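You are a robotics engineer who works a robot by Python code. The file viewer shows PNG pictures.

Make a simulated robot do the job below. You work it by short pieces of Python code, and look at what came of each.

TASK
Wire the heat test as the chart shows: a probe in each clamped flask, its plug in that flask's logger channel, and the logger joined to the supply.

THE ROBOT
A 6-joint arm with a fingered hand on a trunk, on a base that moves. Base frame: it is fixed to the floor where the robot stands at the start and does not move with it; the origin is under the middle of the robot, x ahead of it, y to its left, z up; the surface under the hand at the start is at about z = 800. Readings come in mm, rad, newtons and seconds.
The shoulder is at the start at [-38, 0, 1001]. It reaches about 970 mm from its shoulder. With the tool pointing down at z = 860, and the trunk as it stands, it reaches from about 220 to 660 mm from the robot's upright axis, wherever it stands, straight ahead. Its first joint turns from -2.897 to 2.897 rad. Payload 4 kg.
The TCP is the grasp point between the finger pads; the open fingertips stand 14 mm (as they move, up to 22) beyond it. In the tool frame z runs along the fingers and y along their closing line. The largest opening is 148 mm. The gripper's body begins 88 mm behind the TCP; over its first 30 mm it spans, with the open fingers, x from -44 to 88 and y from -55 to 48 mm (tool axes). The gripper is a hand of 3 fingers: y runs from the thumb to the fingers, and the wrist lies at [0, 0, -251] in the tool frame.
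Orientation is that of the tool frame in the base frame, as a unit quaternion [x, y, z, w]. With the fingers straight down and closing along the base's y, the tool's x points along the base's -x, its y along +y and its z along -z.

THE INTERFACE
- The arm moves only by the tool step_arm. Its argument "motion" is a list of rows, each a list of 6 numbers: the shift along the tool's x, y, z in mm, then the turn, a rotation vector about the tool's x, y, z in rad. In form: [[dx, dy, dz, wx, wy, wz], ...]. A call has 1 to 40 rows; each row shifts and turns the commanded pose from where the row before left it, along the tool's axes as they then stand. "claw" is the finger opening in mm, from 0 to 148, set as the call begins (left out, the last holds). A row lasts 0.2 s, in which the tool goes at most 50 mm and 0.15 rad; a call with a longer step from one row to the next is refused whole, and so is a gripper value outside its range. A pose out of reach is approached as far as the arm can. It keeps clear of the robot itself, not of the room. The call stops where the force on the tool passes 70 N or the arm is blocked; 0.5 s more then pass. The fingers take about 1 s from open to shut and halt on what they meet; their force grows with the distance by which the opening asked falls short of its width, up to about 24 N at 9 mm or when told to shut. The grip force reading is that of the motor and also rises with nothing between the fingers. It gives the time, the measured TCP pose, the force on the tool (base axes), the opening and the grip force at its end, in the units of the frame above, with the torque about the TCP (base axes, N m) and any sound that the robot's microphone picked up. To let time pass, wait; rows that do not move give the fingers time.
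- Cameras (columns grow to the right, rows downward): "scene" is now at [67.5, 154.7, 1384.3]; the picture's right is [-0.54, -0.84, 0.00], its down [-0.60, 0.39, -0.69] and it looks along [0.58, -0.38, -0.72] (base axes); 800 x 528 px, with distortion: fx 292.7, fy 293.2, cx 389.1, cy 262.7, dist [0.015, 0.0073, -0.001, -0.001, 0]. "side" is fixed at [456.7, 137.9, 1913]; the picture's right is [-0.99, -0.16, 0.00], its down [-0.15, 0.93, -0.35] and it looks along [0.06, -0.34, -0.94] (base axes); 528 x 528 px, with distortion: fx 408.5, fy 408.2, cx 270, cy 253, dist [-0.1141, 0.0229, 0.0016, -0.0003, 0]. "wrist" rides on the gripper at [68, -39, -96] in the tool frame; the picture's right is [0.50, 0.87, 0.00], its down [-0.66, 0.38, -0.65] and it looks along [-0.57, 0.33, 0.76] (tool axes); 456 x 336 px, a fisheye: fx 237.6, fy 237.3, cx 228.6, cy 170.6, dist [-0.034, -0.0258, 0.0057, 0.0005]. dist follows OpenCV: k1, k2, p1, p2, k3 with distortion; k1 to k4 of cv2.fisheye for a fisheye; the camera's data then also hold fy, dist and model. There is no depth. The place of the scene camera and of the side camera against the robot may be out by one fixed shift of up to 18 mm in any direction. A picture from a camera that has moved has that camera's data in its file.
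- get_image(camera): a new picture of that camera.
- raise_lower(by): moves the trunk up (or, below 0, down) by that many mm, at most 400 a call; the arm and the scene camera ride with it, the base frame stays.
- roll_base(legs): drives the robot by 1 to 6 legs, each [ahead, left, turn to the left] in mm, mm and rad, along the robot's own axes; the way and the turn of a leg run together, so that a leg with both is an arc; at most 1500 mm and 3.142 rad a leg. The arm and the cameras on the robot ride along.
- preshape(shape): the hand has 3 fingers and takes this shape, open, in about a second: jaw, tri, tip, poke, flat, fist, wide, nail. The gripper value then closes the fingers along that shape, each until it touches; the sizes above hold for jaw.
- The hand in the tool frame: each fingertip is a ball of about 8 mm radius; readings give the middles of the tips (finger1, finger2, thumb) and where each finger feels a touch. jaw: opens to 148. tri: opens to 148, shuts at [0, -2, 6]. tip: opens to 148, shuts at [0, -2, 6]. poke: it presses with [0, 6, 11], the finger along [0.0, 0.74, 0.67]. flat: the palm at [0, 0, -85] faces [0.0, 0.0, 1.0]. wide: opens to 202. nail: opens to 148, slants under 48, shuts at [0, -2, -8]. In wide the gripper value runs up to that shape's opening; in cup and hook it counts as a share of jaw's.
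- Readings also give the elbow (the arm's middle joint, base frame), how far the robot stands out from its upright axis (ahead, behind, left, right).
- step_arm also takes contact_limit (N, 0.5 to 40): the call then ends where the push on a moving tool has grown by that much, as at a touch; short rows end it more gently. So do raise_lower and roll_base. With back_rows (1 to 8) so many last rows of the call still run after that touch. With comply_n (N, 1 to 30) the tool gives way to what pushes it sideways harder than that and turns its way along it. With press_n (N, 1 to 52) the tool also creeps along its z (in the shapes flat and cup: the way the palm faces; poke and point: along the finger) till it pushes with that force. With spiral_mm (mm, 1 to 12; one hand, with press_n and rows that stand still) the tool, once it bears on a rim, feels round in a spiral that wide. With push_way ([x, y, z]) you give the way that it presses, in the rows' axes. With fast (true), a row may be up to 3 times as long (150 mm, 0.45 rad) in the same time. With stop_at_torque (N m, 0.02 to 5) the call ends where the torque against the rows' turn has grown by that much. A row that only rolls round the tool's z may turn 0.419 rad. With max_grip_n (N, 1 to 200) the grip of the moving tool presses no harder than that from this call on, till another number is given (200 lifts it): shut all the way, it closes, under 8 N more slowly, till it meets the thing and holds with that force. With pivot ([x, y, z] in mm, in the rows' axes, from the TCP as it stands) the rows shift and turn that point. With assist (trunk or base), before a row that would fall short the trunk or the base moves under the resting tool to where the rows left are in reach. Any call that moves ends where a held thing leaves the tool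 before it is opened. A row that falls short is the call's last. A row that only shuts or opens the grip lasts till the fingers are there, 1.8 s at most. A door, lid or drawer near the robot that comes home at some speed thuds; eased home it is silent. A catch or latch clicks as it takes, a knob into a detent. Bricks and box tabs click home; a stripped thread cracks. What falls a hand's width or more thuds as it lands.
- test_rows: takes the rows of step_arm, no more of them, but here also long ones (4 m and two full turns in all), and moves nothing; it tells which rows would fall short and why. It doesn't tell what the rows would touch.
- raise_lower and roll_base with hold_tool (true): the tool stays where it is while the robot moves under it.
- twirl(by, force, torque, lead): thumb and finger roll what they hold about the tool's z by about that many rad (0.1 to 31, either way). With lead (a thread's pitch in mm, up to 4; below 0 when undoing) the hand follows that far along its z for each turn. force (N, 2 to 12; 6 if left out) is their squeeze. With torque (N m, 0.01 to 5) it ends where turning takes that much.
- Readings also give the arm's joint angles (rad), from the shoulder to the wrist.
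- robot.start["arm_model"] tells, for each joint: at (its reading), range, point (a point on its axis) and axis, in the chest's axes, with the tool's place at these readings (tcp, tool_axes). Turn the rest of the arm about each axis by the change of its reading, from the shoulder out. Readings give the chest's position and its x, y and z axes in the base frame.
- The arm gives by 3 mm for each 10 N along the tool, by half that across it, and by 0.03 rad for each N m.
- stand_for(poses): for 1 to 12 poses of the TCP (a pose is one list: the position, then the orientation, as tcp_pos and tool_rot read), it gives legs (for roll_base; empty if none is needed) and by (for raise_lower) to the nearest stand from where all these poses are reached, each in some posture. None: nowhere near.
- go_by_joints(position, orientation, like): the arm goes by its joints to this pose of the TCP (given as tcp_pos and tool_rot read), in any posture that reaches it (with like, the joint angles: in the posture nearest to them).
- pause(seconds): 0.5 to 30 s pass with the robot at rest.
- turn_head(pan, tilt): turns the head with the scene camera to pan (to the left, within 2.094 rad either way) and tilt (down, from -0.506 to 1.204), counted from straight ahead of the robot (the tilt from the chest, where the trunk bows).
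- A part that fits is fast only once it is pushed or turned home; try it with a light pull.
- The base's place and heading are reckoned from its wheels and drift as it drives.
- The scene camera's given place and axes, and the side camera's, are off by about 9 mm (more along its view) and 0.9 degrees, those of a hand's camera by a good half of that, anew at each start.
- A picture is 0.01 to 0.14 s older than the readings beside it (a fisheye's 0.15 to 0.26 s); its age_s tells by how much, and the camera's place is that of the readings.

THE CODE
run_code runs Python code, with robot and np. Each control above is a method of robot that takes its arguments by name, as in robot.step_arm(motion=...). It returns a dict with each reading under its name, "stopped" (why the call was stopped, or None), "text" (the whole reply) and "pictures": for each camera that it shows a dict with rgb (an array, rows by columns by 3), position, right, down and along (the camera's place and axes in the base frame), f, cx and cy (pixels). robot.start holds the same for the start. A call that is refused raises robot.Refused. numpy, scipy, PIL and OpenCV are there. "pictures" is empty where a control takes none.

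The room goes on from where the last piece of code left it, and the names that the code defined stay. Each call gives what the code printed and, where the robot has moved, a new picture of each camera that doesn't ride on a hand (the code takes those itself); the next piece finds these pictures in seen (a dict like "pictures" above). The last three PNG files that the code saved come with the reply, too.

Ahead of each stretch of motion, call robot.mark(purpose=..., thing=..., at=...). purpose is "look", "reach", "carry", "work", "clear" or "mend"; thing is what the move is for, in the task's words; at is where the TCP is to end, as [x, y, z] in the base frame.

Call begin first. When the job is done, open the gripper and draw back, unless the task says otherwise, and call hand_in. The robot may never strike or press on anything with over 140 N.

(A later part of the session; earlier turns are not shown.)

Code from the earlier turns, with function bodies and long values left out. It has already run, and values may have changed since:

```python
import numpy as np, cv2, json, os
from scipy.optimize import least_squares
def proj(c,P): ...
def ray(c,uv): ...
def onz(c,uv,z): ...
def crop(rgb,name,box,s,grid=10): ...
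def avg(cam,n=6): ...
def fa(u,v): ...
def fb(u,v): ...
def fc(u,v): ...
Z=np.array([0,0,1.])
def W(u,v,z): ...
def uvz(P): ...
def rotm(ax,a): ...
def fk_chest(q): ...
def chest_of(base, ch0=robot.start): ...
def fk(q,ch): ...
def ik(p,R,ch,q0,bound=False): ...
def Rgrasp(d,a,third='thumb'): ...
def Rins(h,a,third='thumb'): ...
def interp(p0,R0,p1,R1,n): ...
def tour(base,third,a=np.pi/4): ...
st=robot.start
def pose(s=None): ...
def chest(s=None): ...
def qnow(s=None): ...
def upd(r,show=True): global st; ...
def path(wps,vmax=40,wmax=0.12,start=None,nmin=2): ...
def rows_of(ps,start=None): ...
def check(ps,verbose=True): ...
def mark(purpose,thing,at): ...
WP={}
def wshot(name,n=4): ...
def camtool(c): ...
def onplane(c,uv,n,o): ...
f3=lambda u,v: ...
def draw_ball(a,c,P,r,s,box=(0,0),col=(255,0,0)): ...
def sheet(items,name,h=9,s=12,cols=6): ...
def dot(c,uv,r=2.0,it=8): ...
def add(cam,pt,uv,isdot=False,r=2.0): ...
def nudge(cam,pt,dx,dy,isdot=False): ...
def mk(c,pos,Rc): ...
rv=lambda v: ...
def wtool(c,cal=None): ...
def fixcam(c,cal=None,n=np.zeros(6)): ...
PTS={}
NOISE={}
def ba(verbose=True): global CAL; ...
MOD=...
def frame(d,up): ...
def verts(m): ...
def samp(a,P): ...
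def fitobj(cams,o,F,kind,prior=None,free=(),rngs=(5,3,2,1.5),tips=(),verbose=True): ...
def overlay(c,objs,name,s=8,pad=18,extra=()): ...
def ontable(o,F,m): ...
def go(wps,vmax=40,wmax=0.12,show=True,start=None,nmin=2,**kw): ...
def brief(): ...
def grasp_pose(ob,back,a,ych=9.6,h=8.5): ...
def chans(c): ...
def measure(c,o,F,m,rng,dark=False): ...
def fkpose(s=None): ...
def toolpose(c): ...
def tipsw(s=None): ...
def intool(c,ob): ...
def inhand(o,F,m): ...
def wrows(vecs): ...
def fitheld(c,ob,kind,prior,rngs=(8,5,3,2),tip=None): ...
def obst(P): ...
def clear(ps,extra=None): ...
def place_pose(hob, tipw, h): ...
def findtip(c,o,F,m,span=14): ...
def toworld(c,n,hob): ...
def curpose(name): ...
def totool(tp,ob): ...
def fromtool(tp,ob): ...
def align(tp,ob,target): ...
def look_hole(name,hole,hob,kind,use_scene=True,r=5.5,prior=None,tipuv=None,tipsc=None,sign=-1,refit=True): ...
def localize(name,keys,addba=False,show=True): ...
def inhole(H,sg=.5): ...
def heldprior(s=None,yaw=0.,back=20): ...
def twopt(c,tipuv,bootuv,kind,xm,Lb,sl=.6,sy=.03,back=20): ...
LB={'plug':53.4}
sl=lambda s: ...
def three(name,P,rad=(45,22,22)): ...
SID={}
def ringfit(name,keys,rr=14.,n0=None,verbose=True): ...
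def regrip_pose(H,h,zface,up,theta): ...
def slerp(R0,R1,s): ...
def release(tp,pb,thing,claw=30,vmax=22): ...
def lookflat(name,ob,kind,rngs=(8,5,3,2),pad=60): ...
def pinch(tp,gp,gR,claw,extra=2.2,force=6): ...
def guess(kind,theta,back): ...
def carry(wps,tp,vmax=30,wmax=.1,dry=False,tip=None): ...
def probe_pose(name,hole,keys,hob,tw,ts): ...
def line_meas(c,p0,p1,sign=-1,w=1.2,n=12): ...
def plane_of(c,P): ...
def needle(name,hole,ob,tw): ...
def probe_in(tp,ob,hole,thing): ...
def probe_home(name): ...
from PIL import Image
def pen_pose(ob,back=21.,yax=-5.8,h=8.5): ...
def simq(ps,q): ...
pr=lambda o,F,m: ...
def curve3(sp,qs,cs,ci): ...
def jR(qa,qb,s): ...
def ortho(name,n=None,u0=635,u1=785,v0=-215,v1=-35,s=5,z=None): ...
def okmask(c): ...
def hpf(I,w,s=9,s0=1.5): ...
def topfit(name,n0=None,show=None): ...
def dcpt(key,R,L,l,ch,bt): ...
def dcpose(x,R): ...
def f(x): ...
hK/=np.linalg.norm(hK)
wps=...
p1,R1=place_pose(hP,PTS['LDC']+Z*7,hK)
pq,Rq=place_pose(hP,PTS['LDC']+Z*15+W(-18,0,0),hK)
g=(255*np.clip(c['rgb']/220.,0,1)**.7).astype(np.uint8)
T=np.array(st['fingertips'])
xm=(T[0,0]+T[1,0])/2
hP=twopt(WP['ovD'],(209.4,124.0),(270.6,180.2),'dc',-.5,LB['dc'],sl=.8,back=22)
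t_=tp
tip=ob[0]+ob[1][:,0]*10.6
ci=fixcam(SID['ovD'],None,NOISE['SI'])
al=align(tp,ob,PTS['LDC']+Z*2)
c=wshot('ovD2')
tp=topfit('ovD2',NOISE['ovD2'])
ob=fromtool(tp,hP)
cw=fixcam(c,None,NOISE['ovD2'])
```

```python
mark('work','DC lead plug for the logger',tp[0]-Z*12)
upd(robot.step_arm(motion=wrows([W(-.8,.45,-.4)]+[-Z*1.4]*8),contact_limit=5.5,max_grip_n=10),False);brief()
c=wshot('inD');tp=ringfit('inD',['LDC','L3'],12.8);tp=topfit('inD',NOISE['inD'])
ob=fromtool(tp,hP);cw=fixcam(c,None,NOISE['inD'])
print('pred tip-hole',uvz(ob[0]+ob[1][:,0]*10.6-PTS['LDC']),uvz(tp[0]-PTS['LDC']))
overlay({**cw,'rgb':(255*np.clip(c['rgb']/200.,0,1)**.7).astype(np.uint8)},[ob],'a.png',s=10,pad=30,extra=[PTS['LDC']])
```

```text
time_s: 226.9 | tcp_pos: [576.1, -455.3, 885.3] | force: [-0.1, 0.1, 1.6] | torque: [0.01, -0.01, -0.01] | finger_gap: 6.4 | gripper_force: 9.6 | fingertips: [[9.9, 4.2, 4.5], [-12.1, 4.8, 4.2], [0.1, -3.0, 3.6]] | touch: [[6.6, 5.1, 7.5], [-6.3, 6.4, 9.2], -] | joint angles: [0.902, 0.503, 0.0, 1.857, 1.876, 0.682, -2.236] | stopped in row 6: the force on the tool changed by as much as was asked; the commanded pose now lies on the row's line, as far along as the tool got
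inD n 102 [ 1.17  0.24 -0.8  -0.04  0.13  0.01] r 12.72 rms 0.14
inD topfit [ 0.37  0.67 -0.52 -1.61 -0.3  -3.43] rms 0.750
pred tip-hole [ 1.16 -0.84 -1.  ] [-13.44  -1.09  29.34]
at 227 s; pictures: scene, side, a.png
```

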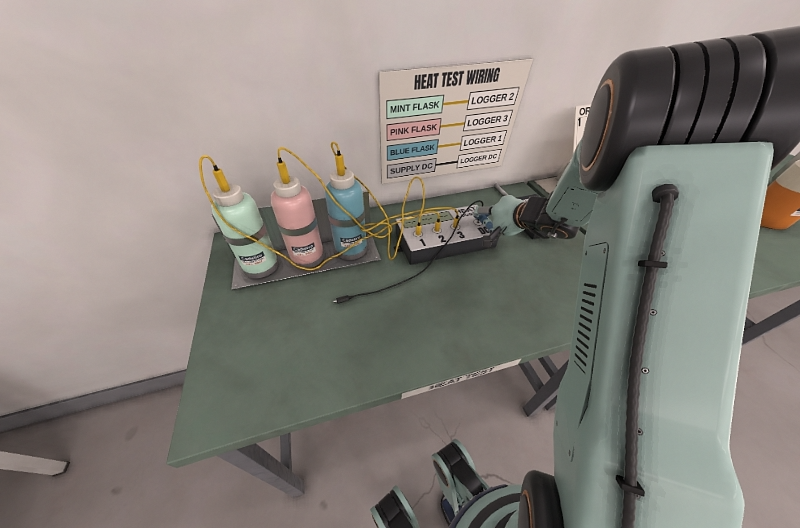

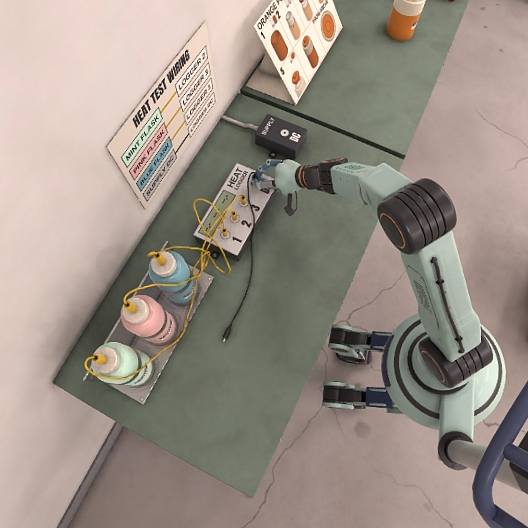

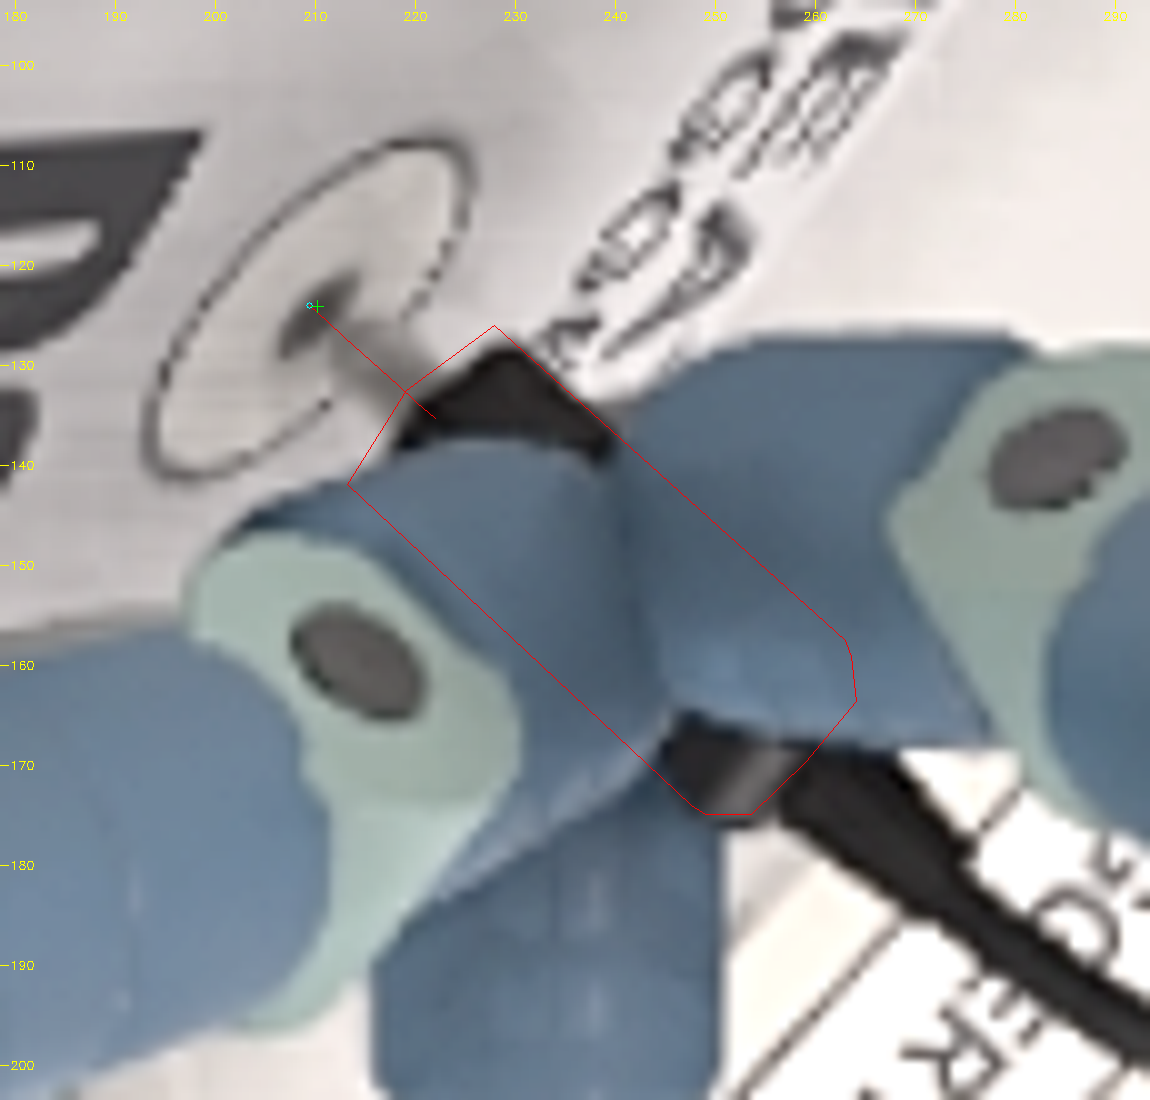

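```python
c=wshot('inD',10);g=(255*np.clip((c['rgb']-25.)/130.,0,1)).astype(np.uint8);crop(g,'a.png',(195,110,235,145),26,2)
tp=ringfit('inD',['LDC','L3'],12.8);cw=fixcam(c,None,NOISE['inD'])
print(proj(cw,PTS['LDC']),'ray',uvz(ray(cw,(215,129))))
for z in(2.7,2.2,1.5): print(z,uvz(onz(cw,(215.5,129.4),PTS['LDC'][2]+z)-PTS['LDC']))
s12=avg('scene',10);crop(s12['rgb'],'b.png',(468,210,490,230),30,2);print(proj(fixcam(s12),PTS['LDC']+np.array([Z*0,Z*8,W(3,0,3),W(0,-3,3)])))
```

```text
inD n 102 [ 1.17  0.24 -0.8  -0.05  0.13  0.01] r 12.72 rms 0.14
[[209.77 124.74]] ray [ 0.85 -0.39 -0.35]
2.7 [ 4.78 -1.97  2.7 ]
2.2 [ 6.01 -2.54  2.2 ]
1.5 [ 7.73 -3.33  1.5 ]
[[477.8  221.85]
 [478.41 219.56]
 [477.52 220.36]
 [478.99 220.81]]
at 227 s; pictures: a.png, b.png
```

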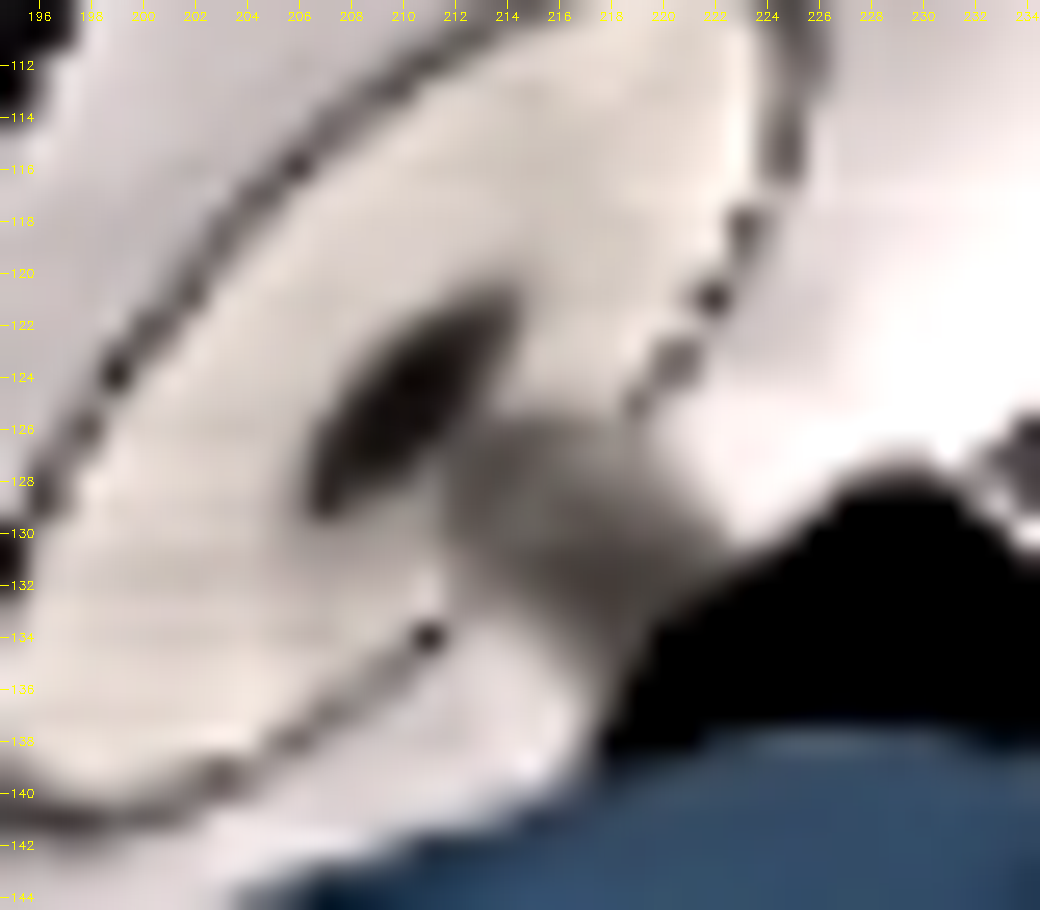

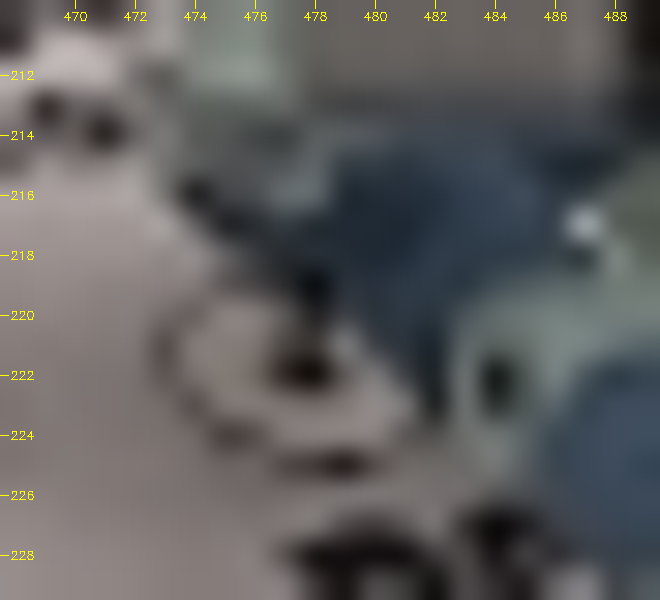

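```python
S=onz(cw,(215.4,129.4),PTS['LDC'][2]+2.8);print(uvz(S-PTS['LDC']))
St=tp[1].T@(S-tp[0]);ct=wtool(c);rb=ray(ct,(272.6,181.8));print('sphere in tool',St)
for xm_ in(-1.2,-.6,0):
    def f(x):
        B=ct['position']+rb*x[0];d=(St-B)/np.linalg.norm(St-B);return [((St-d*(7.9+20))[0]-xm_)]
    x=least_squares(f,[120.]).x;B=ct['position']+rb*x[0];d=(St-B)/np.linalg.norm(St-B)
    print(xm_,'len',np.linalg.norm(St-B)+2.7,'d',d,'world',uvz(tp[1]@d),'chord pt',St-d*28)
ci=fixcam(avg('side',8),None,NOISE['SI']);crop(ci['rgb'],'a.png',(243,163,268,188),30,2)
for dd in[W(0,0,-1),W(.1,-.05,-1),W(.16,-.08,-1)]:
    dd=dd/np.linalg.norm(dd);print(proj(ci,[S-dd*37,S-dd*46.5]))
print(proj(ci,[PTS['L3']+Z*28.2,PTS['L3']+Z*39]),dot(ci,(242.5,197),1.5))
```

```text
[ 4.4  -1.84  2.8 ]
sphere in tool [ -2.67 -11.36  29.  ]
-1.2 len 48.54515273245178 d [-0.05 -0.78  0.62] world [ 0.05 -0.02 -1.  ] chord pt [-1.19 10.49 11.55]
-0.6 len 48.75703395502818 d [-0.07 -0.75  0.65] world [ 0.09 -0.04 -1.  ] chord pt [-0.59  9.78 10.75]
0 len 49.062966282733214 d [-0.1  -0.73  0.68] world [ 0.13 -0.06 -0.99] chord pt [0.01 9.02 9.98]
[[253.04 174.77]
 [252.92 173.02]]
[[253.91 175.82]
 [254.01 174.34]]
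[[254.42 176.48]
 [254.66 175.17]]
[[242.78 197.62]
 [242.54 195.8 ]] [242.76 197.21]
at 227 s; pictures: a.png
```

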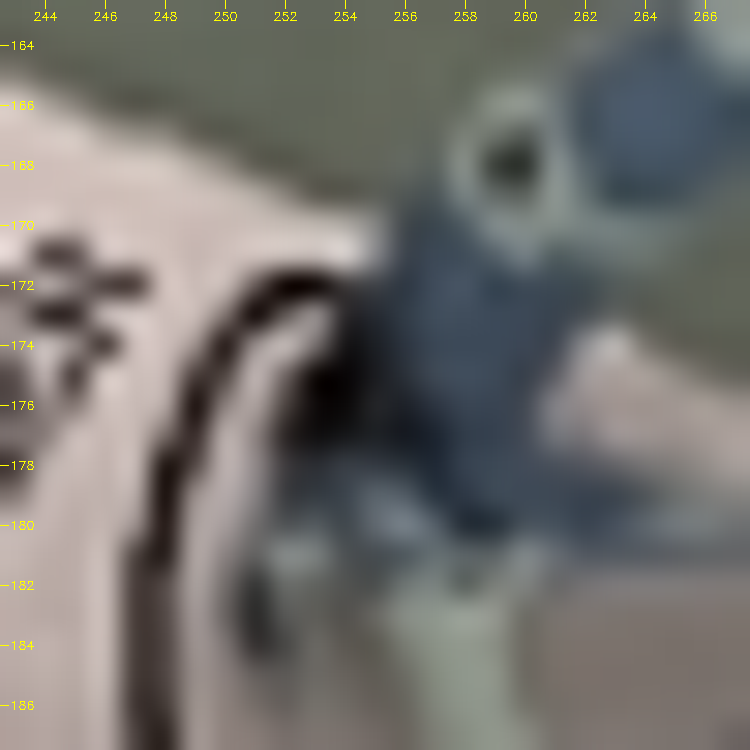

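```python
x=least_squares(lambda x:[(St-28*(St-ct['position']-rb*x[0])/np.linalg.norm(St-ct['position']-rb*x[0]))[0]+.1],[120.]).x
B=ct['position']+rb*x[0];d=(St-B)/np.linalg.norm(St-B)
hP=(St-d*7.9,frame(d,[0,-.8,-.6]),MOD['dc']);ob=fromtool(tp,hP)
al=align(tp,ob,PTS['LDC']+Z*3.2);print(uvz(al[0]-tp[0]))
mark('mend','DC lead plug for the logger',al[0])
go([(tp[0]+Z*3,tp[1]),al],3,.04,start=tp)
c=wshot('ovD3',8);tp=ringfit('ovD3',['LDC','L3'],12.8)
ob=fromtool(tp,hP);cw=fixcam(c,None,NOISE['ovD3'])
print('pred tip-hole',uvz(ob[0]+ob[1][:,0]*10.6-PTS['LDC']),uvz(ob[1][:,0]))
overlay({**cw,'rgb':(255*np.clip(c['rgb']/200.,0,1)**.7).astype(np.uint8)},[ob],'a.png',s=10,pad=30,extra=[PTS['LDC']])
g=(255*np.clip((c['rgb']-25.)/130.,0,1)).astype(np.uint8);crop(g,'b.png',(195,108,235,143),26,2)
```

```text
[-1.07  0.28  4.98]
time_s: 228.8 | tcp_pos: [574.8, -453.6, 889.9] | force: [0.3, 0.9, -0.6] | torque: [-0.02, 0.0, 0.01] | finger_gap: 6.4 | gripper_force: 10.0 | fingertips: [[9.9, 4.2, 4.5], [-12.1, 4.8, 4.2], [0.1, -3.0, 3.6]] | touch: [[5.3, 5.4, 8.4], [-6.5, 7.0, 9.7], -] | joint angles: [0.906, 0.492, 0.0, 1.775, 1.562, 0.653, -1.874]
  off [-1.85  0.67  0.83] [ 0.16 -0.23 -0.06]
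ovD3 n 98 [ 0.21  0.33 -0.49 -0.05  0.15  0.06] r 12.76 rms 0.14
pred tip-hole [-0.45  0.67  3.14] [ 0.  0. -1.]
at 229 s; pictures: scene, side, a.png, b.png
```

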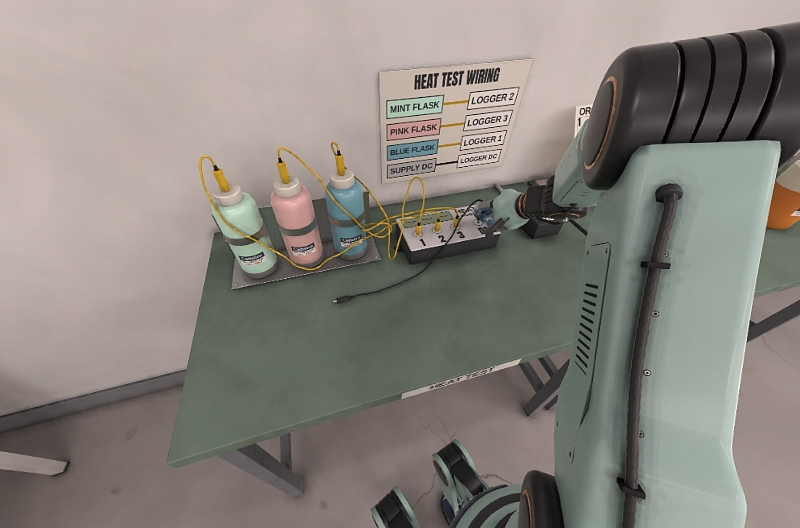

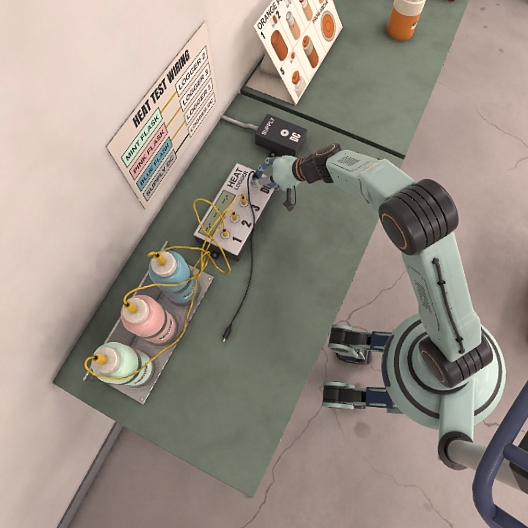

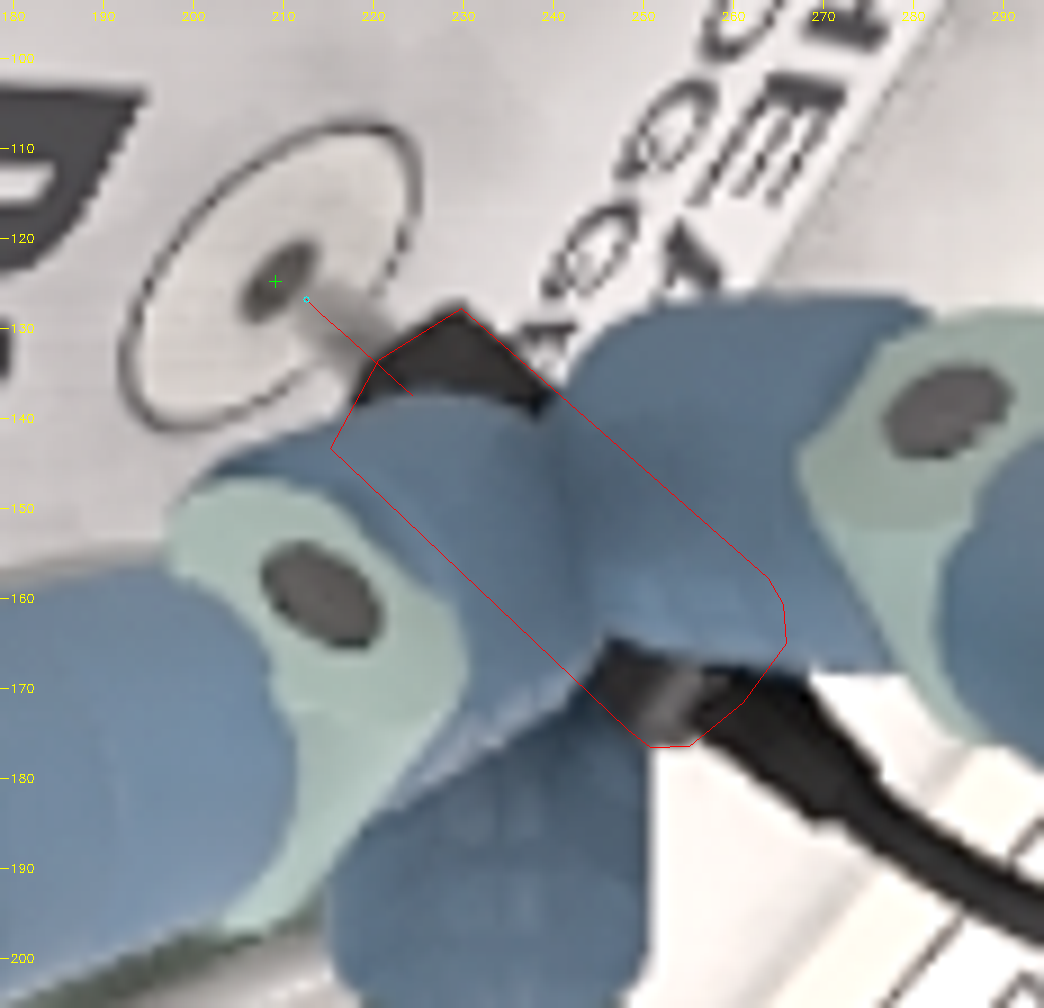

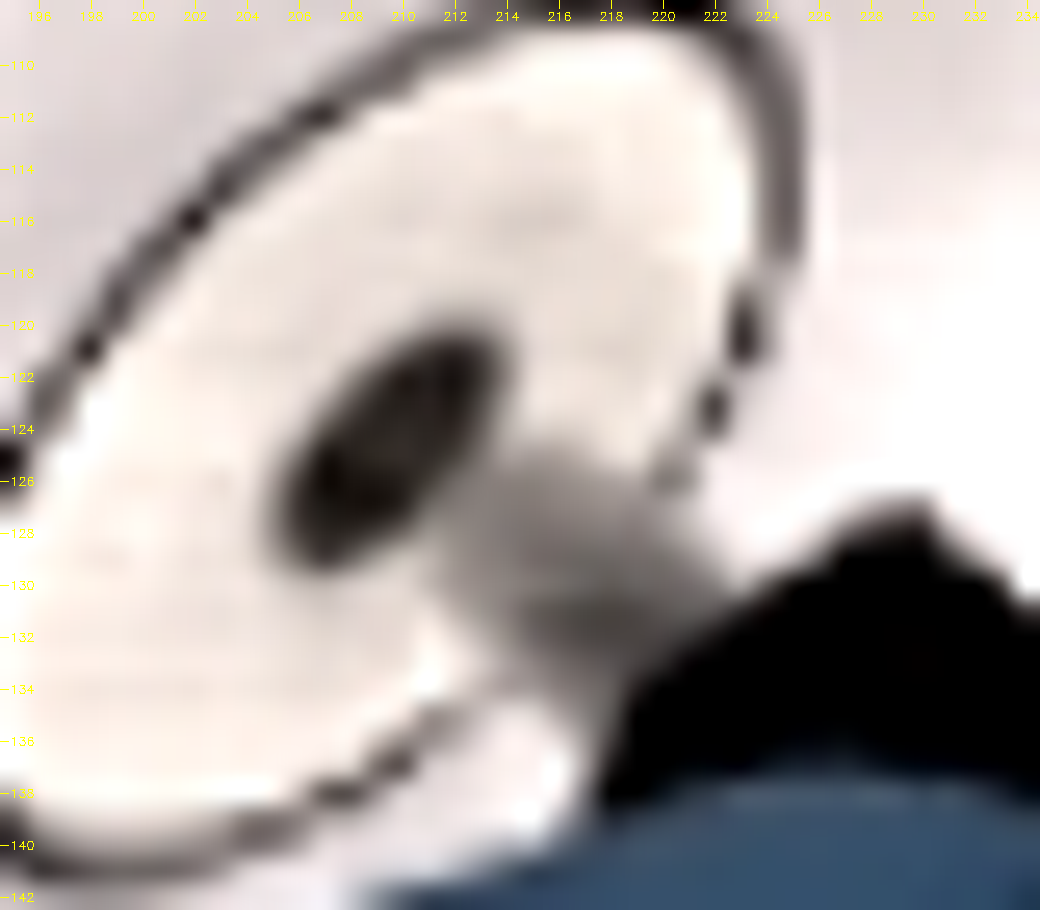

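```python
mark('work','DC lead plug for the logger',tp[0]-Z*14)
upd(robot.step_arm(motion=wrows([W(.3,-.4,-1.2)]+[-Z*1.5]*9),contact_limit=5.5),False);brief()
c=wshot('inD2');tp=ringfit('inD2',['LDC','L3'],12.8)
ob=fromtool(tp,hP);cw=fixcam(c,None,NOISE['inD2'])
print('pred tip-hole',uvz(ob[0]+ob[1][:,0]*10.6-PTS['LDC']),uvz(tp[0]-PTS['LDC']))
overlay({**cw,'rgb':(255*np.clip(c['rgb']/200.,0,1)**.7).astype(np.uint8)},[ob],'a.png',s=10,pad=30,extra=[PTS['LDC']])
```

```text
time_s: 231.0 | tcp_pos: [573.8, -453.9, 882.3] | force: [0.1, -0.2, 2.1] | torque: [0.03, -0.04, 0.0] | finger_gap: 6.4 | gripper_force: 10.4 | fingertips: [[9.2, 4.2, 3.8], [-10.4, 4.5, 3.5], [0.1, -1.7, 2.5]] | touch: [[6.1, 4.8, 7.8], [-6.0, 6.0, 8.4], -] | joint angles: [0.906, 0.506, 0.0, 1.78, 1.587, 0.654, -1.906] | stopped in row 9: the force on the tool changed by as much as was asked; the commanded pose now lies on the row's line, as far along as the tool got
inD2 n 85 [ 0.72 -0.28 -0.85 -0.27  0.16  0.14] r 12.74 rms 0.12
pred tip-hole [-1.42 -0.1  -4.41] [-15.21  -1.18  26.33]
at 231 s; pictures: scene, side, a.png
```

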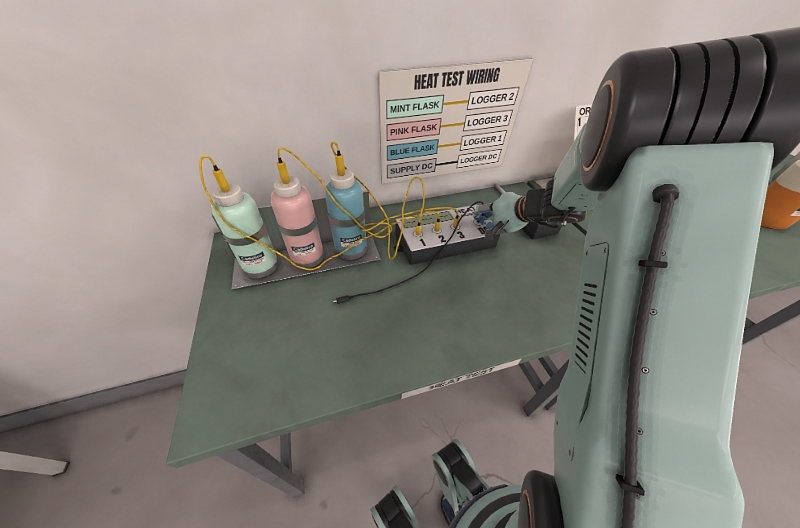

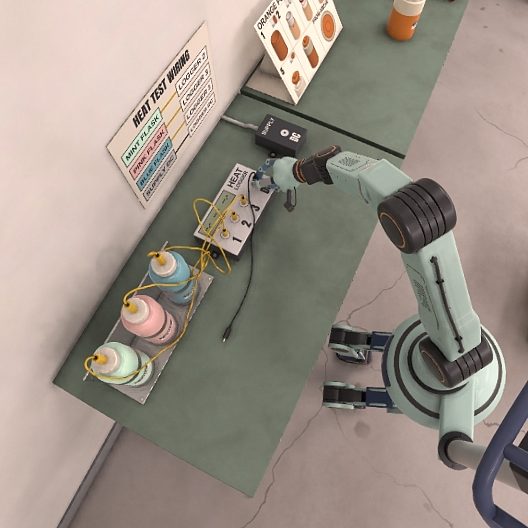

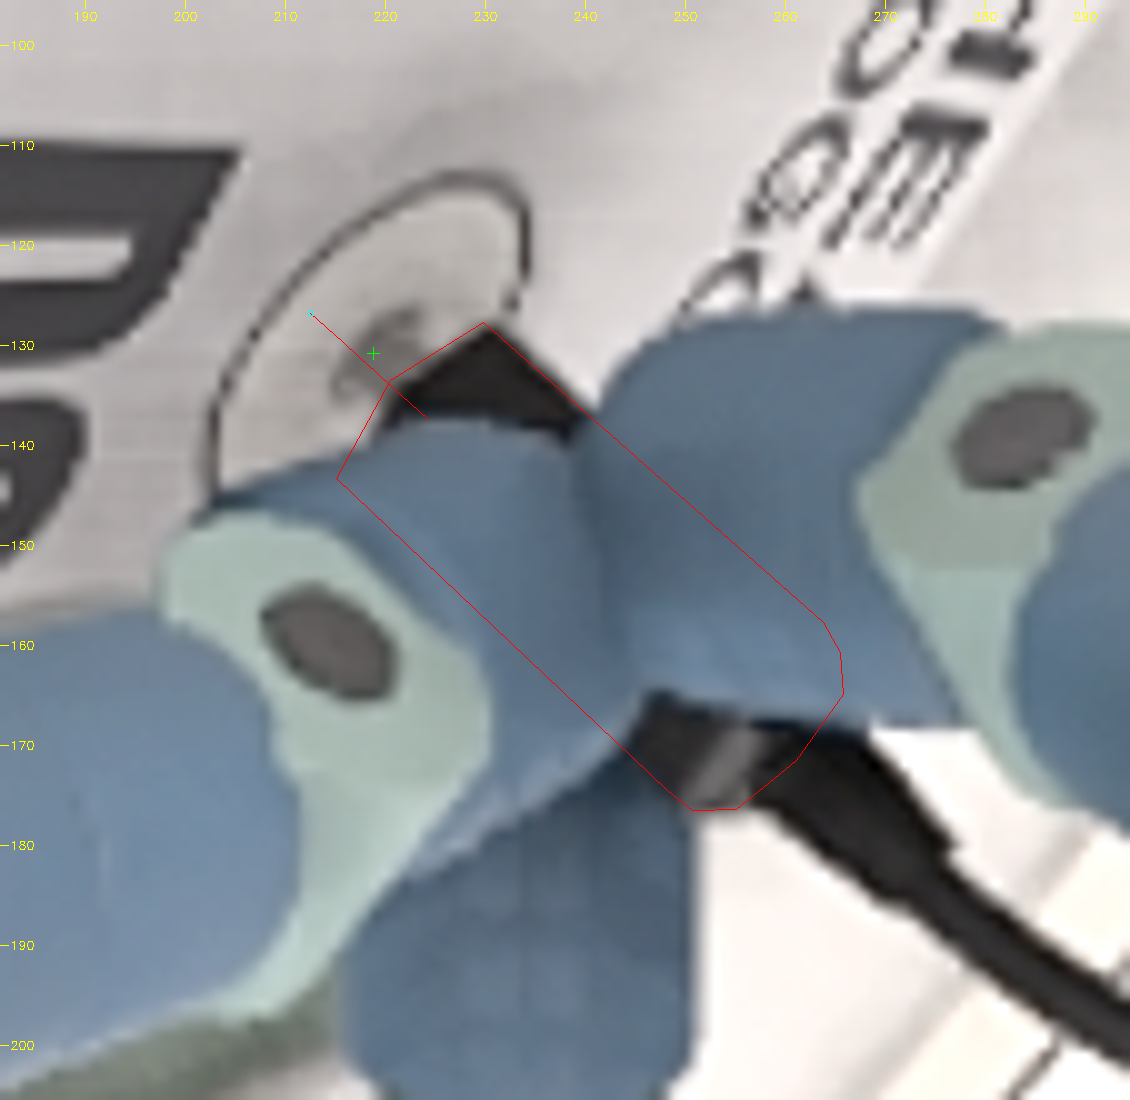

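```python
upd(robot.step_arm(motion=wrows([W(.6,0,-1.2),W(.4,0,-1.2)]+[-Z*1.2]*6),contact_limit=7,max_grip_n=12),False);brief()
c=wshot('inD3');tp=ringfit('inD3',['LDC','L3'],12.8)
ob=fromtool(tp,hP);cw=fixcam(c,None,NOISE['inD3'])
print('pred tip-hole',uvz(ob[0]+ob[1][:,0]*10.6-PTS['LDC']),uvz(tp[0]-PTS['LDC']))
overlay({**cw,'rgb':(255*np.clip(c['rgb']/200.,0,1)**.7).astype(np.uint8)},[ob],'a.png',s=10,pad=30,extra=[PTS['LDC']])
```

```text
time_s: 232.8 | tcp_pos: [574.8, -454.0, 880.8] | force: [-0.3, 1.0, 0.6] | torque: [0.01, 0.03, 0.03] | finger_gap: 7.1 | gripper_force: 11.6 | fingertips: [[9.2, 4.2, 3.8], [-11.4, 4.7, 4.0], [0.1, -1.7, 2.5]] | touch: [[6.1, 4.2, 8.1], [-6.1, 5.8, 9.2], -] | joint angles: [0.904, 0.51, 0.0, 1.775, 1.587, 0.653, -1.904] | stopped in row 6: the force on the tool changed by as much as was asked; the commanded pose now lies on the row's line, as far along as the tool got
inD3 n 81 [ 0.66  0.32 -0.92 -0.25  0.13  0.15] r 12.74 rms 0.13
pred tip-hole [-0.21  0.34 -5.98] [-13.99  -0.75  24.76]
at 233 s; pictures: scene, side, a.png
```

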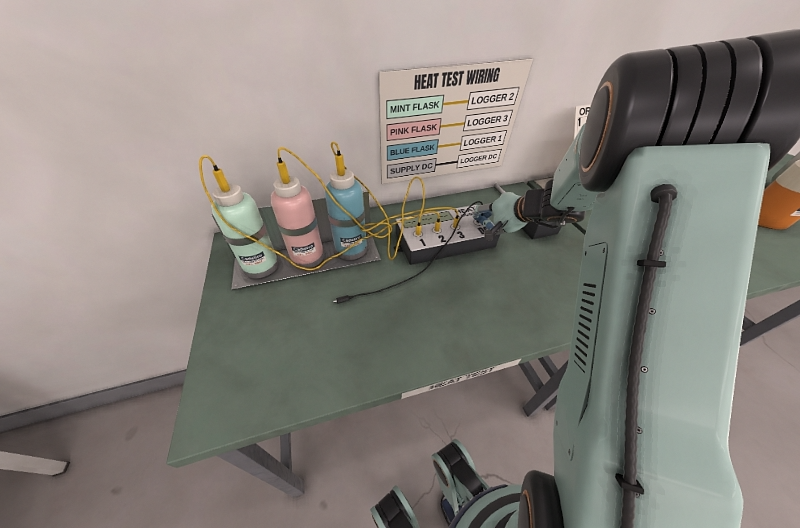

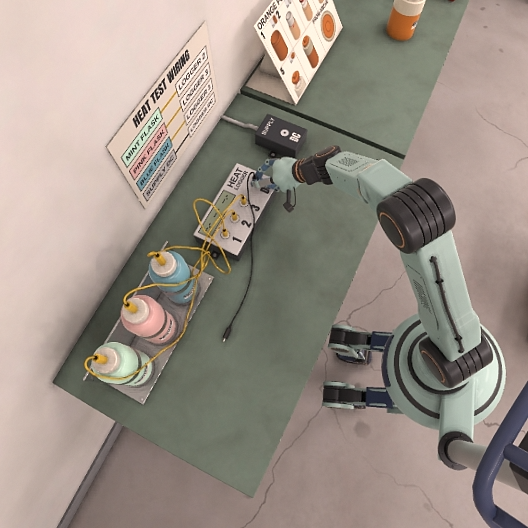

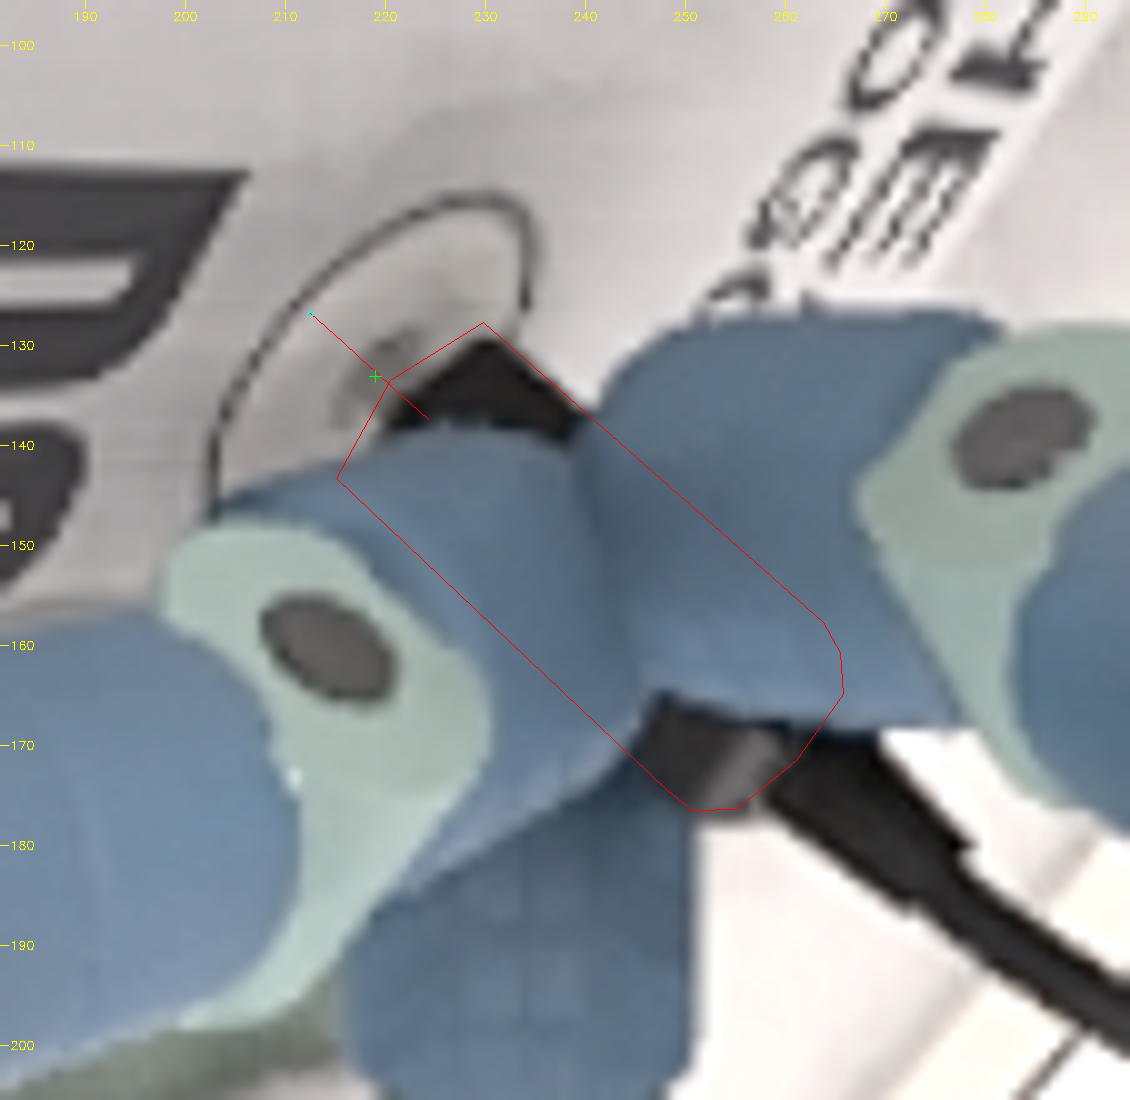

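```python
Cc=tp[0]+tp[1]@np.array([0,8.,9.5]);print(uvz(Cc-PTS['LDC']))
ax=np.cross(hK,Z);ax/=np.linalg.norm(ax);Rc=rv(ax*np.radians(11));Rn_=Rc@tp[1];pn_=Cc+Rc@(tp[0]-Cc)
print('theta',np.degrees(np.arccos(-tp[1][2,2])),np.degrees(np.arccos(-Rn_[2,2])),uvz(pn_-tp[0]))
mark('work','DC lead plug for the logger',pn_-Z*9)
go([(pn_-Z*1.,Rn_)],3,.04,start=tp,max_grip_n=13)
c=wshot('inD4');tp=ringfit('inD4',['LDC','L3'],12.8);cw=fixcam(c,None,NOISE['inD4']);print(uvz(tp[0]-pn_))
overlay({**cw,'rgb':(255*np.clip(c['rgb']/200.,0,1)**.7).astype(np.uint8)},[(PTS['LDC']+Z*6.3,frame(-Z,hK),MOD['dc'])],'a.png',s=10,pad=30,extra=[PTS['LDC']])
```

```text
[-1.62  0.26 24.29]
theta 47.96058436815445 36.98876001367841 [0.32 0.03 2.36]
time_s: 234.6 | tcp_pos: [577.4, -454.2, 882.5] | force: [1.1, 0.0, 5.3] | torque: [-0.04, -0.12, 0.0] | finger_gap: 7.0 | gripper_force: 12.5 | fingertips: [[10.0, 4.3, 5.0], [-10.9, 6.6, 4.1], [0.1, -1.7, 2.5]] | touch: [[6.4, 5.8, 9.1], [-5.5, 7.4, 9.8], -] | joint angles: [0.867, 0.51, 0.0, 1.641, 1.098, 0.618, -1.4]
  off [ 0.73 -0.19  1.35] [-0.11 -0.02 -0.33]
inD4 n 83 [ 0.35 -0.55 -0.7  -0.41  0.2   0.33] r 12.76 rms 0.13
[ 1.48 -0.4  -0.24]
at 235 s; pictures: scene, side, a.png
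```

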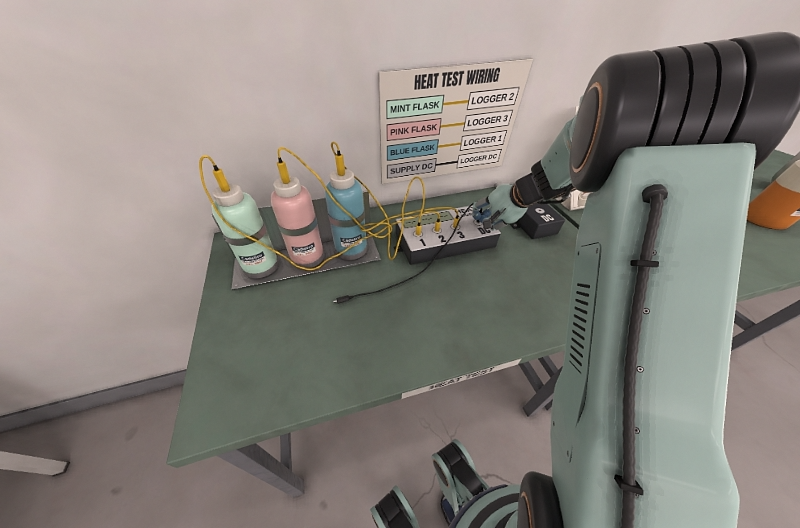

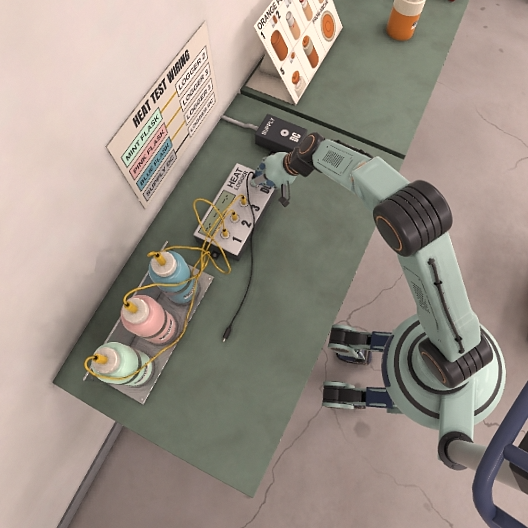

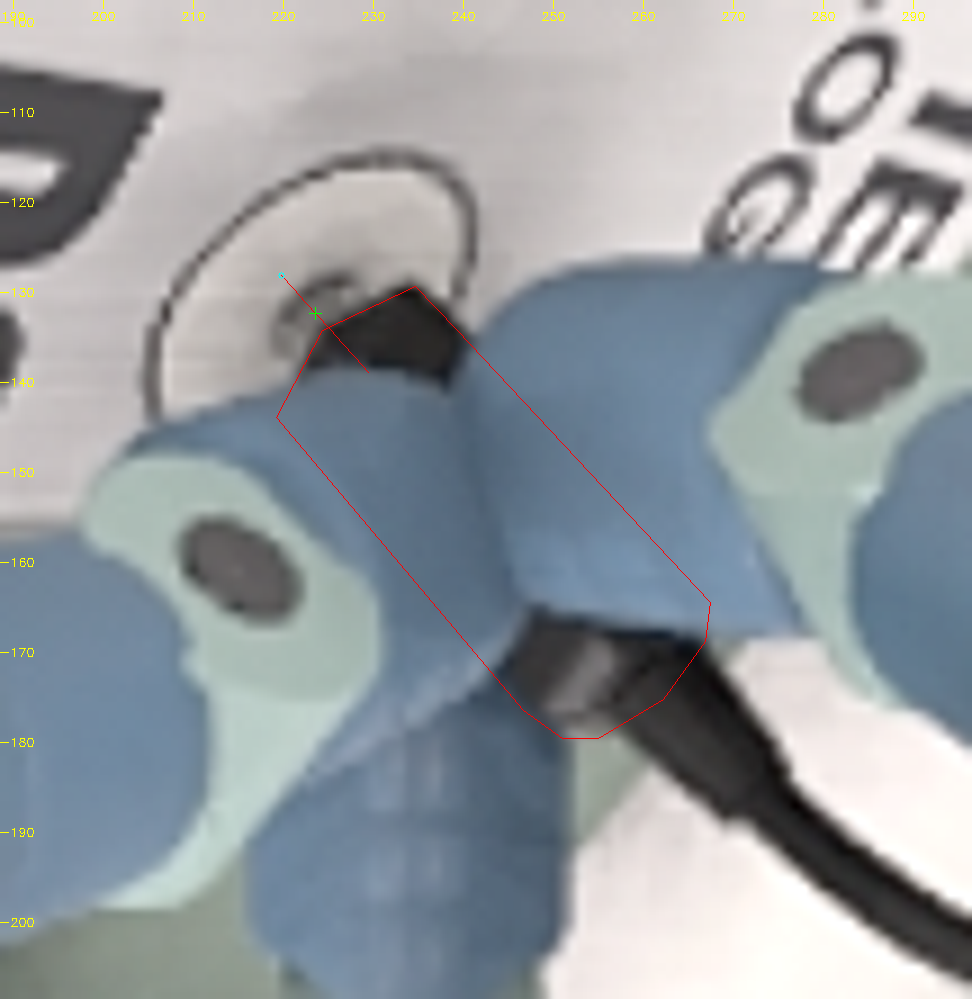

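```python
upd(robot.step_arm(motion=wrows([W(-.7,.2,-1.2),W(-.4,0,-1.4)]+[-Z*1.4]*7),contact_limit=11),False);brief()
c=wshot('inD5');tp=ringfit('inD5',['LDC','L3'],12.8);cw=fixcam(c,None,NOISE['inD5']);print(uvz(tp[0]-pn_),uvz(tp[0]-PTS['LDC']))
overlay({**cw,'rgb':(255*np.clip(c['rgb']/200.,0,1)**.7).astype(np.uint8)},[(PTS['LDC'],frame(-Z,hK),MOD['dc'])],'a.png',s=10,pad=30,extra=[PTS['LDC']])
```

```text
time_s: 236.6 | tcp_pos: [575.9, -454.2, 873.7] | force: [0.5, -0.1, 10.6] | torque: [-0.05, -0.15, 0.04] | finger_gap: 7.3 | gripper_force: 13.6 | fingertips: [[10.8, 4.5, 4.5], [-11.0, 7.2, 3.6], [1.1, -1.2, 2.3]] | touch: [[6.1, 7.7, 8.9], [-6.0, 7.9, 9.9], -] | joint angles: [0.866, 0.52, 0.0, 1.653, 1.131, 0.607, -1.436] | heard: snap
inD5 n 70 [ 0.77 -0.31  1.28 -0.23  0.14  0.22] r 12.74 rms 0.12
[ 0.69  0.06 -7.47] [-12.99  -0.66  19.65]
at 237 s; pictures: scene, side, a.png
```

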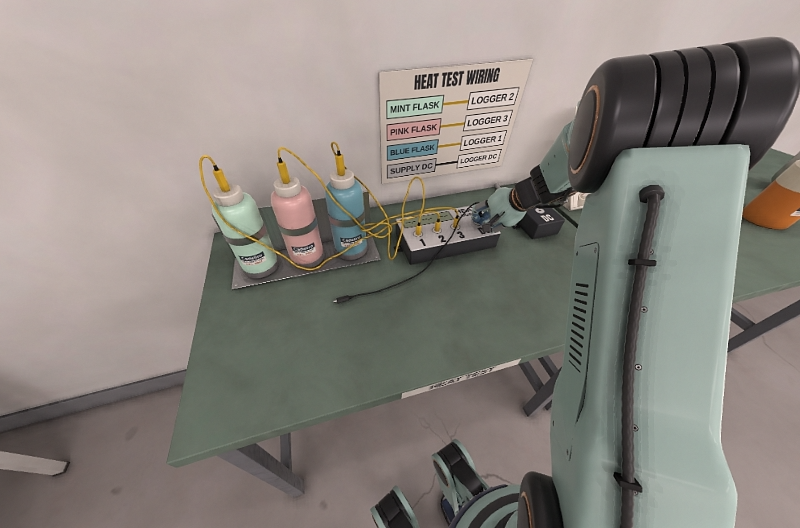

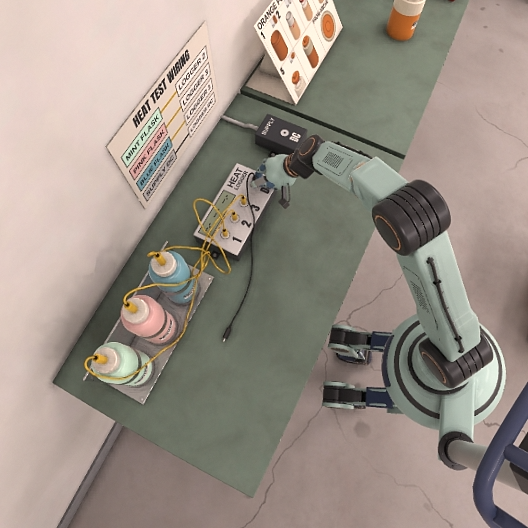

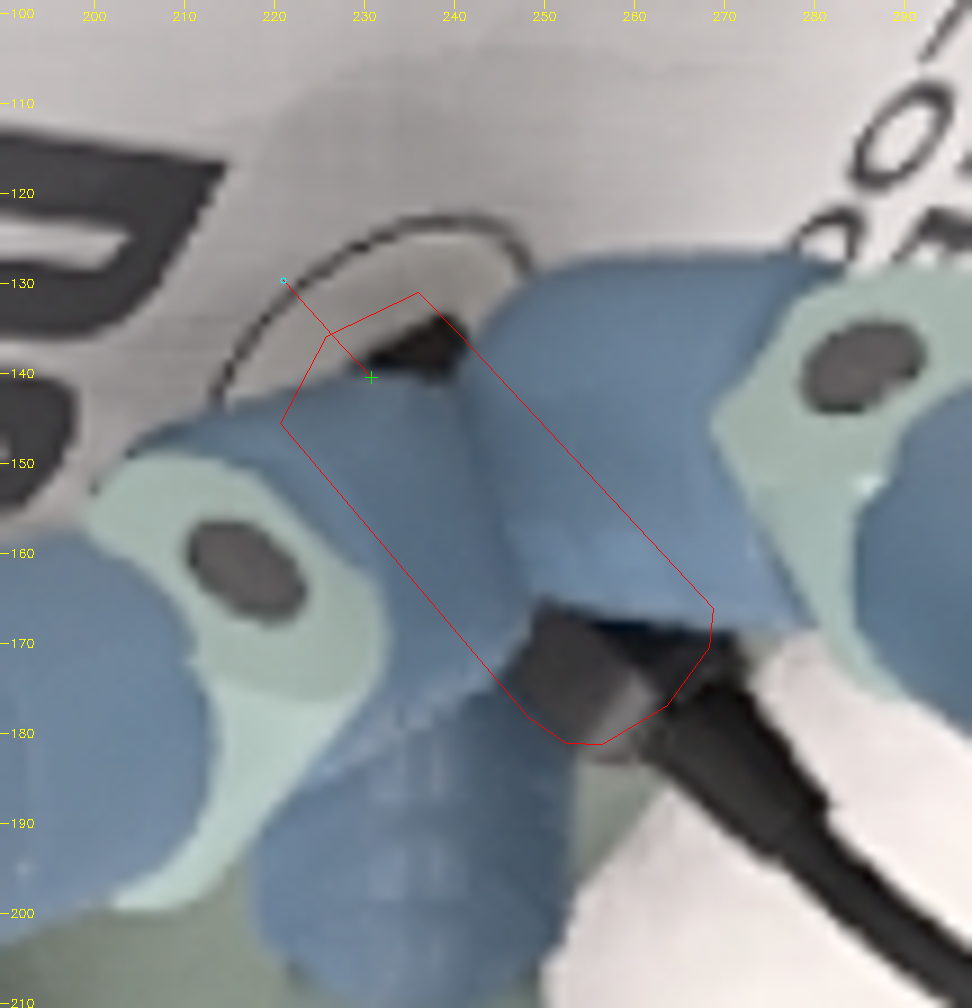

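```python
tiles=[]
for nm,k in(('ovD','L3'),('ovD3','L3'),('ovL3','L2'),('rgL3','L2')):
    cw_=fixcam(WP[nm],None,NOISE[nm]);cw_['pin']=False
    best=None
    for a0 in(0,20,40):
        F=frame(-Z,W(np.cos(np.radians(a0)),np.sin(np.radians(a0)),0))
        pr=lambda o,F,m:[*((o-PTS[k])[:2]/.15),F[0,0]/.01,F[1,0]/.01]
        o=fitobj([cw_],PTS[k]+Z*1,F,'plug',pr,rngs=(3,2,1.5),verbose=False);M=measure(cw_,*o,1.5)
        if best is None or len(M)>best[0]:best=(len(M),o)
    print(nm,best[0],uvz(best[1][0]-PTS[k]));tiles.append(cv2.resize(overlay(cw_,[best[1]],'a.png',s=8,pad=10,extra=[PTS[k]]),(700,500)))
Image.fromarray(np.vstack([np.hstack(tiles[:2]),np.hstack(tiles[2:])])).save('a.png')
g=(255*np.clip(c['rgb']/200.,0,1)**.7).astype(np.uint8)
overlay({**cw,'rgb':g},[(PTS['LDC']+Z*2.3,frame(-Z,hK),MOD['dc'])],'b.png',s=10,pad=30,extra=[PTS['LDC']]);print(proj(cw,PTS['LDC']+np.outer([38.5,39.5,40.5,41.5],Z)))
```

```text
ovD 53 [-0.05  0.23  1.29]
ovD3 51 [-0.03  0.02  1.42]
ovL3 42 [-0.09  0.13  1.12]
rgL3 31 [-0.19  0.45  1.22]
[[272.5  187.85]
 [273.7  189.24]
 [274.9  190.64]
 [276.12 192.04]]
at 237 s; pictures: a.png, b.png
```

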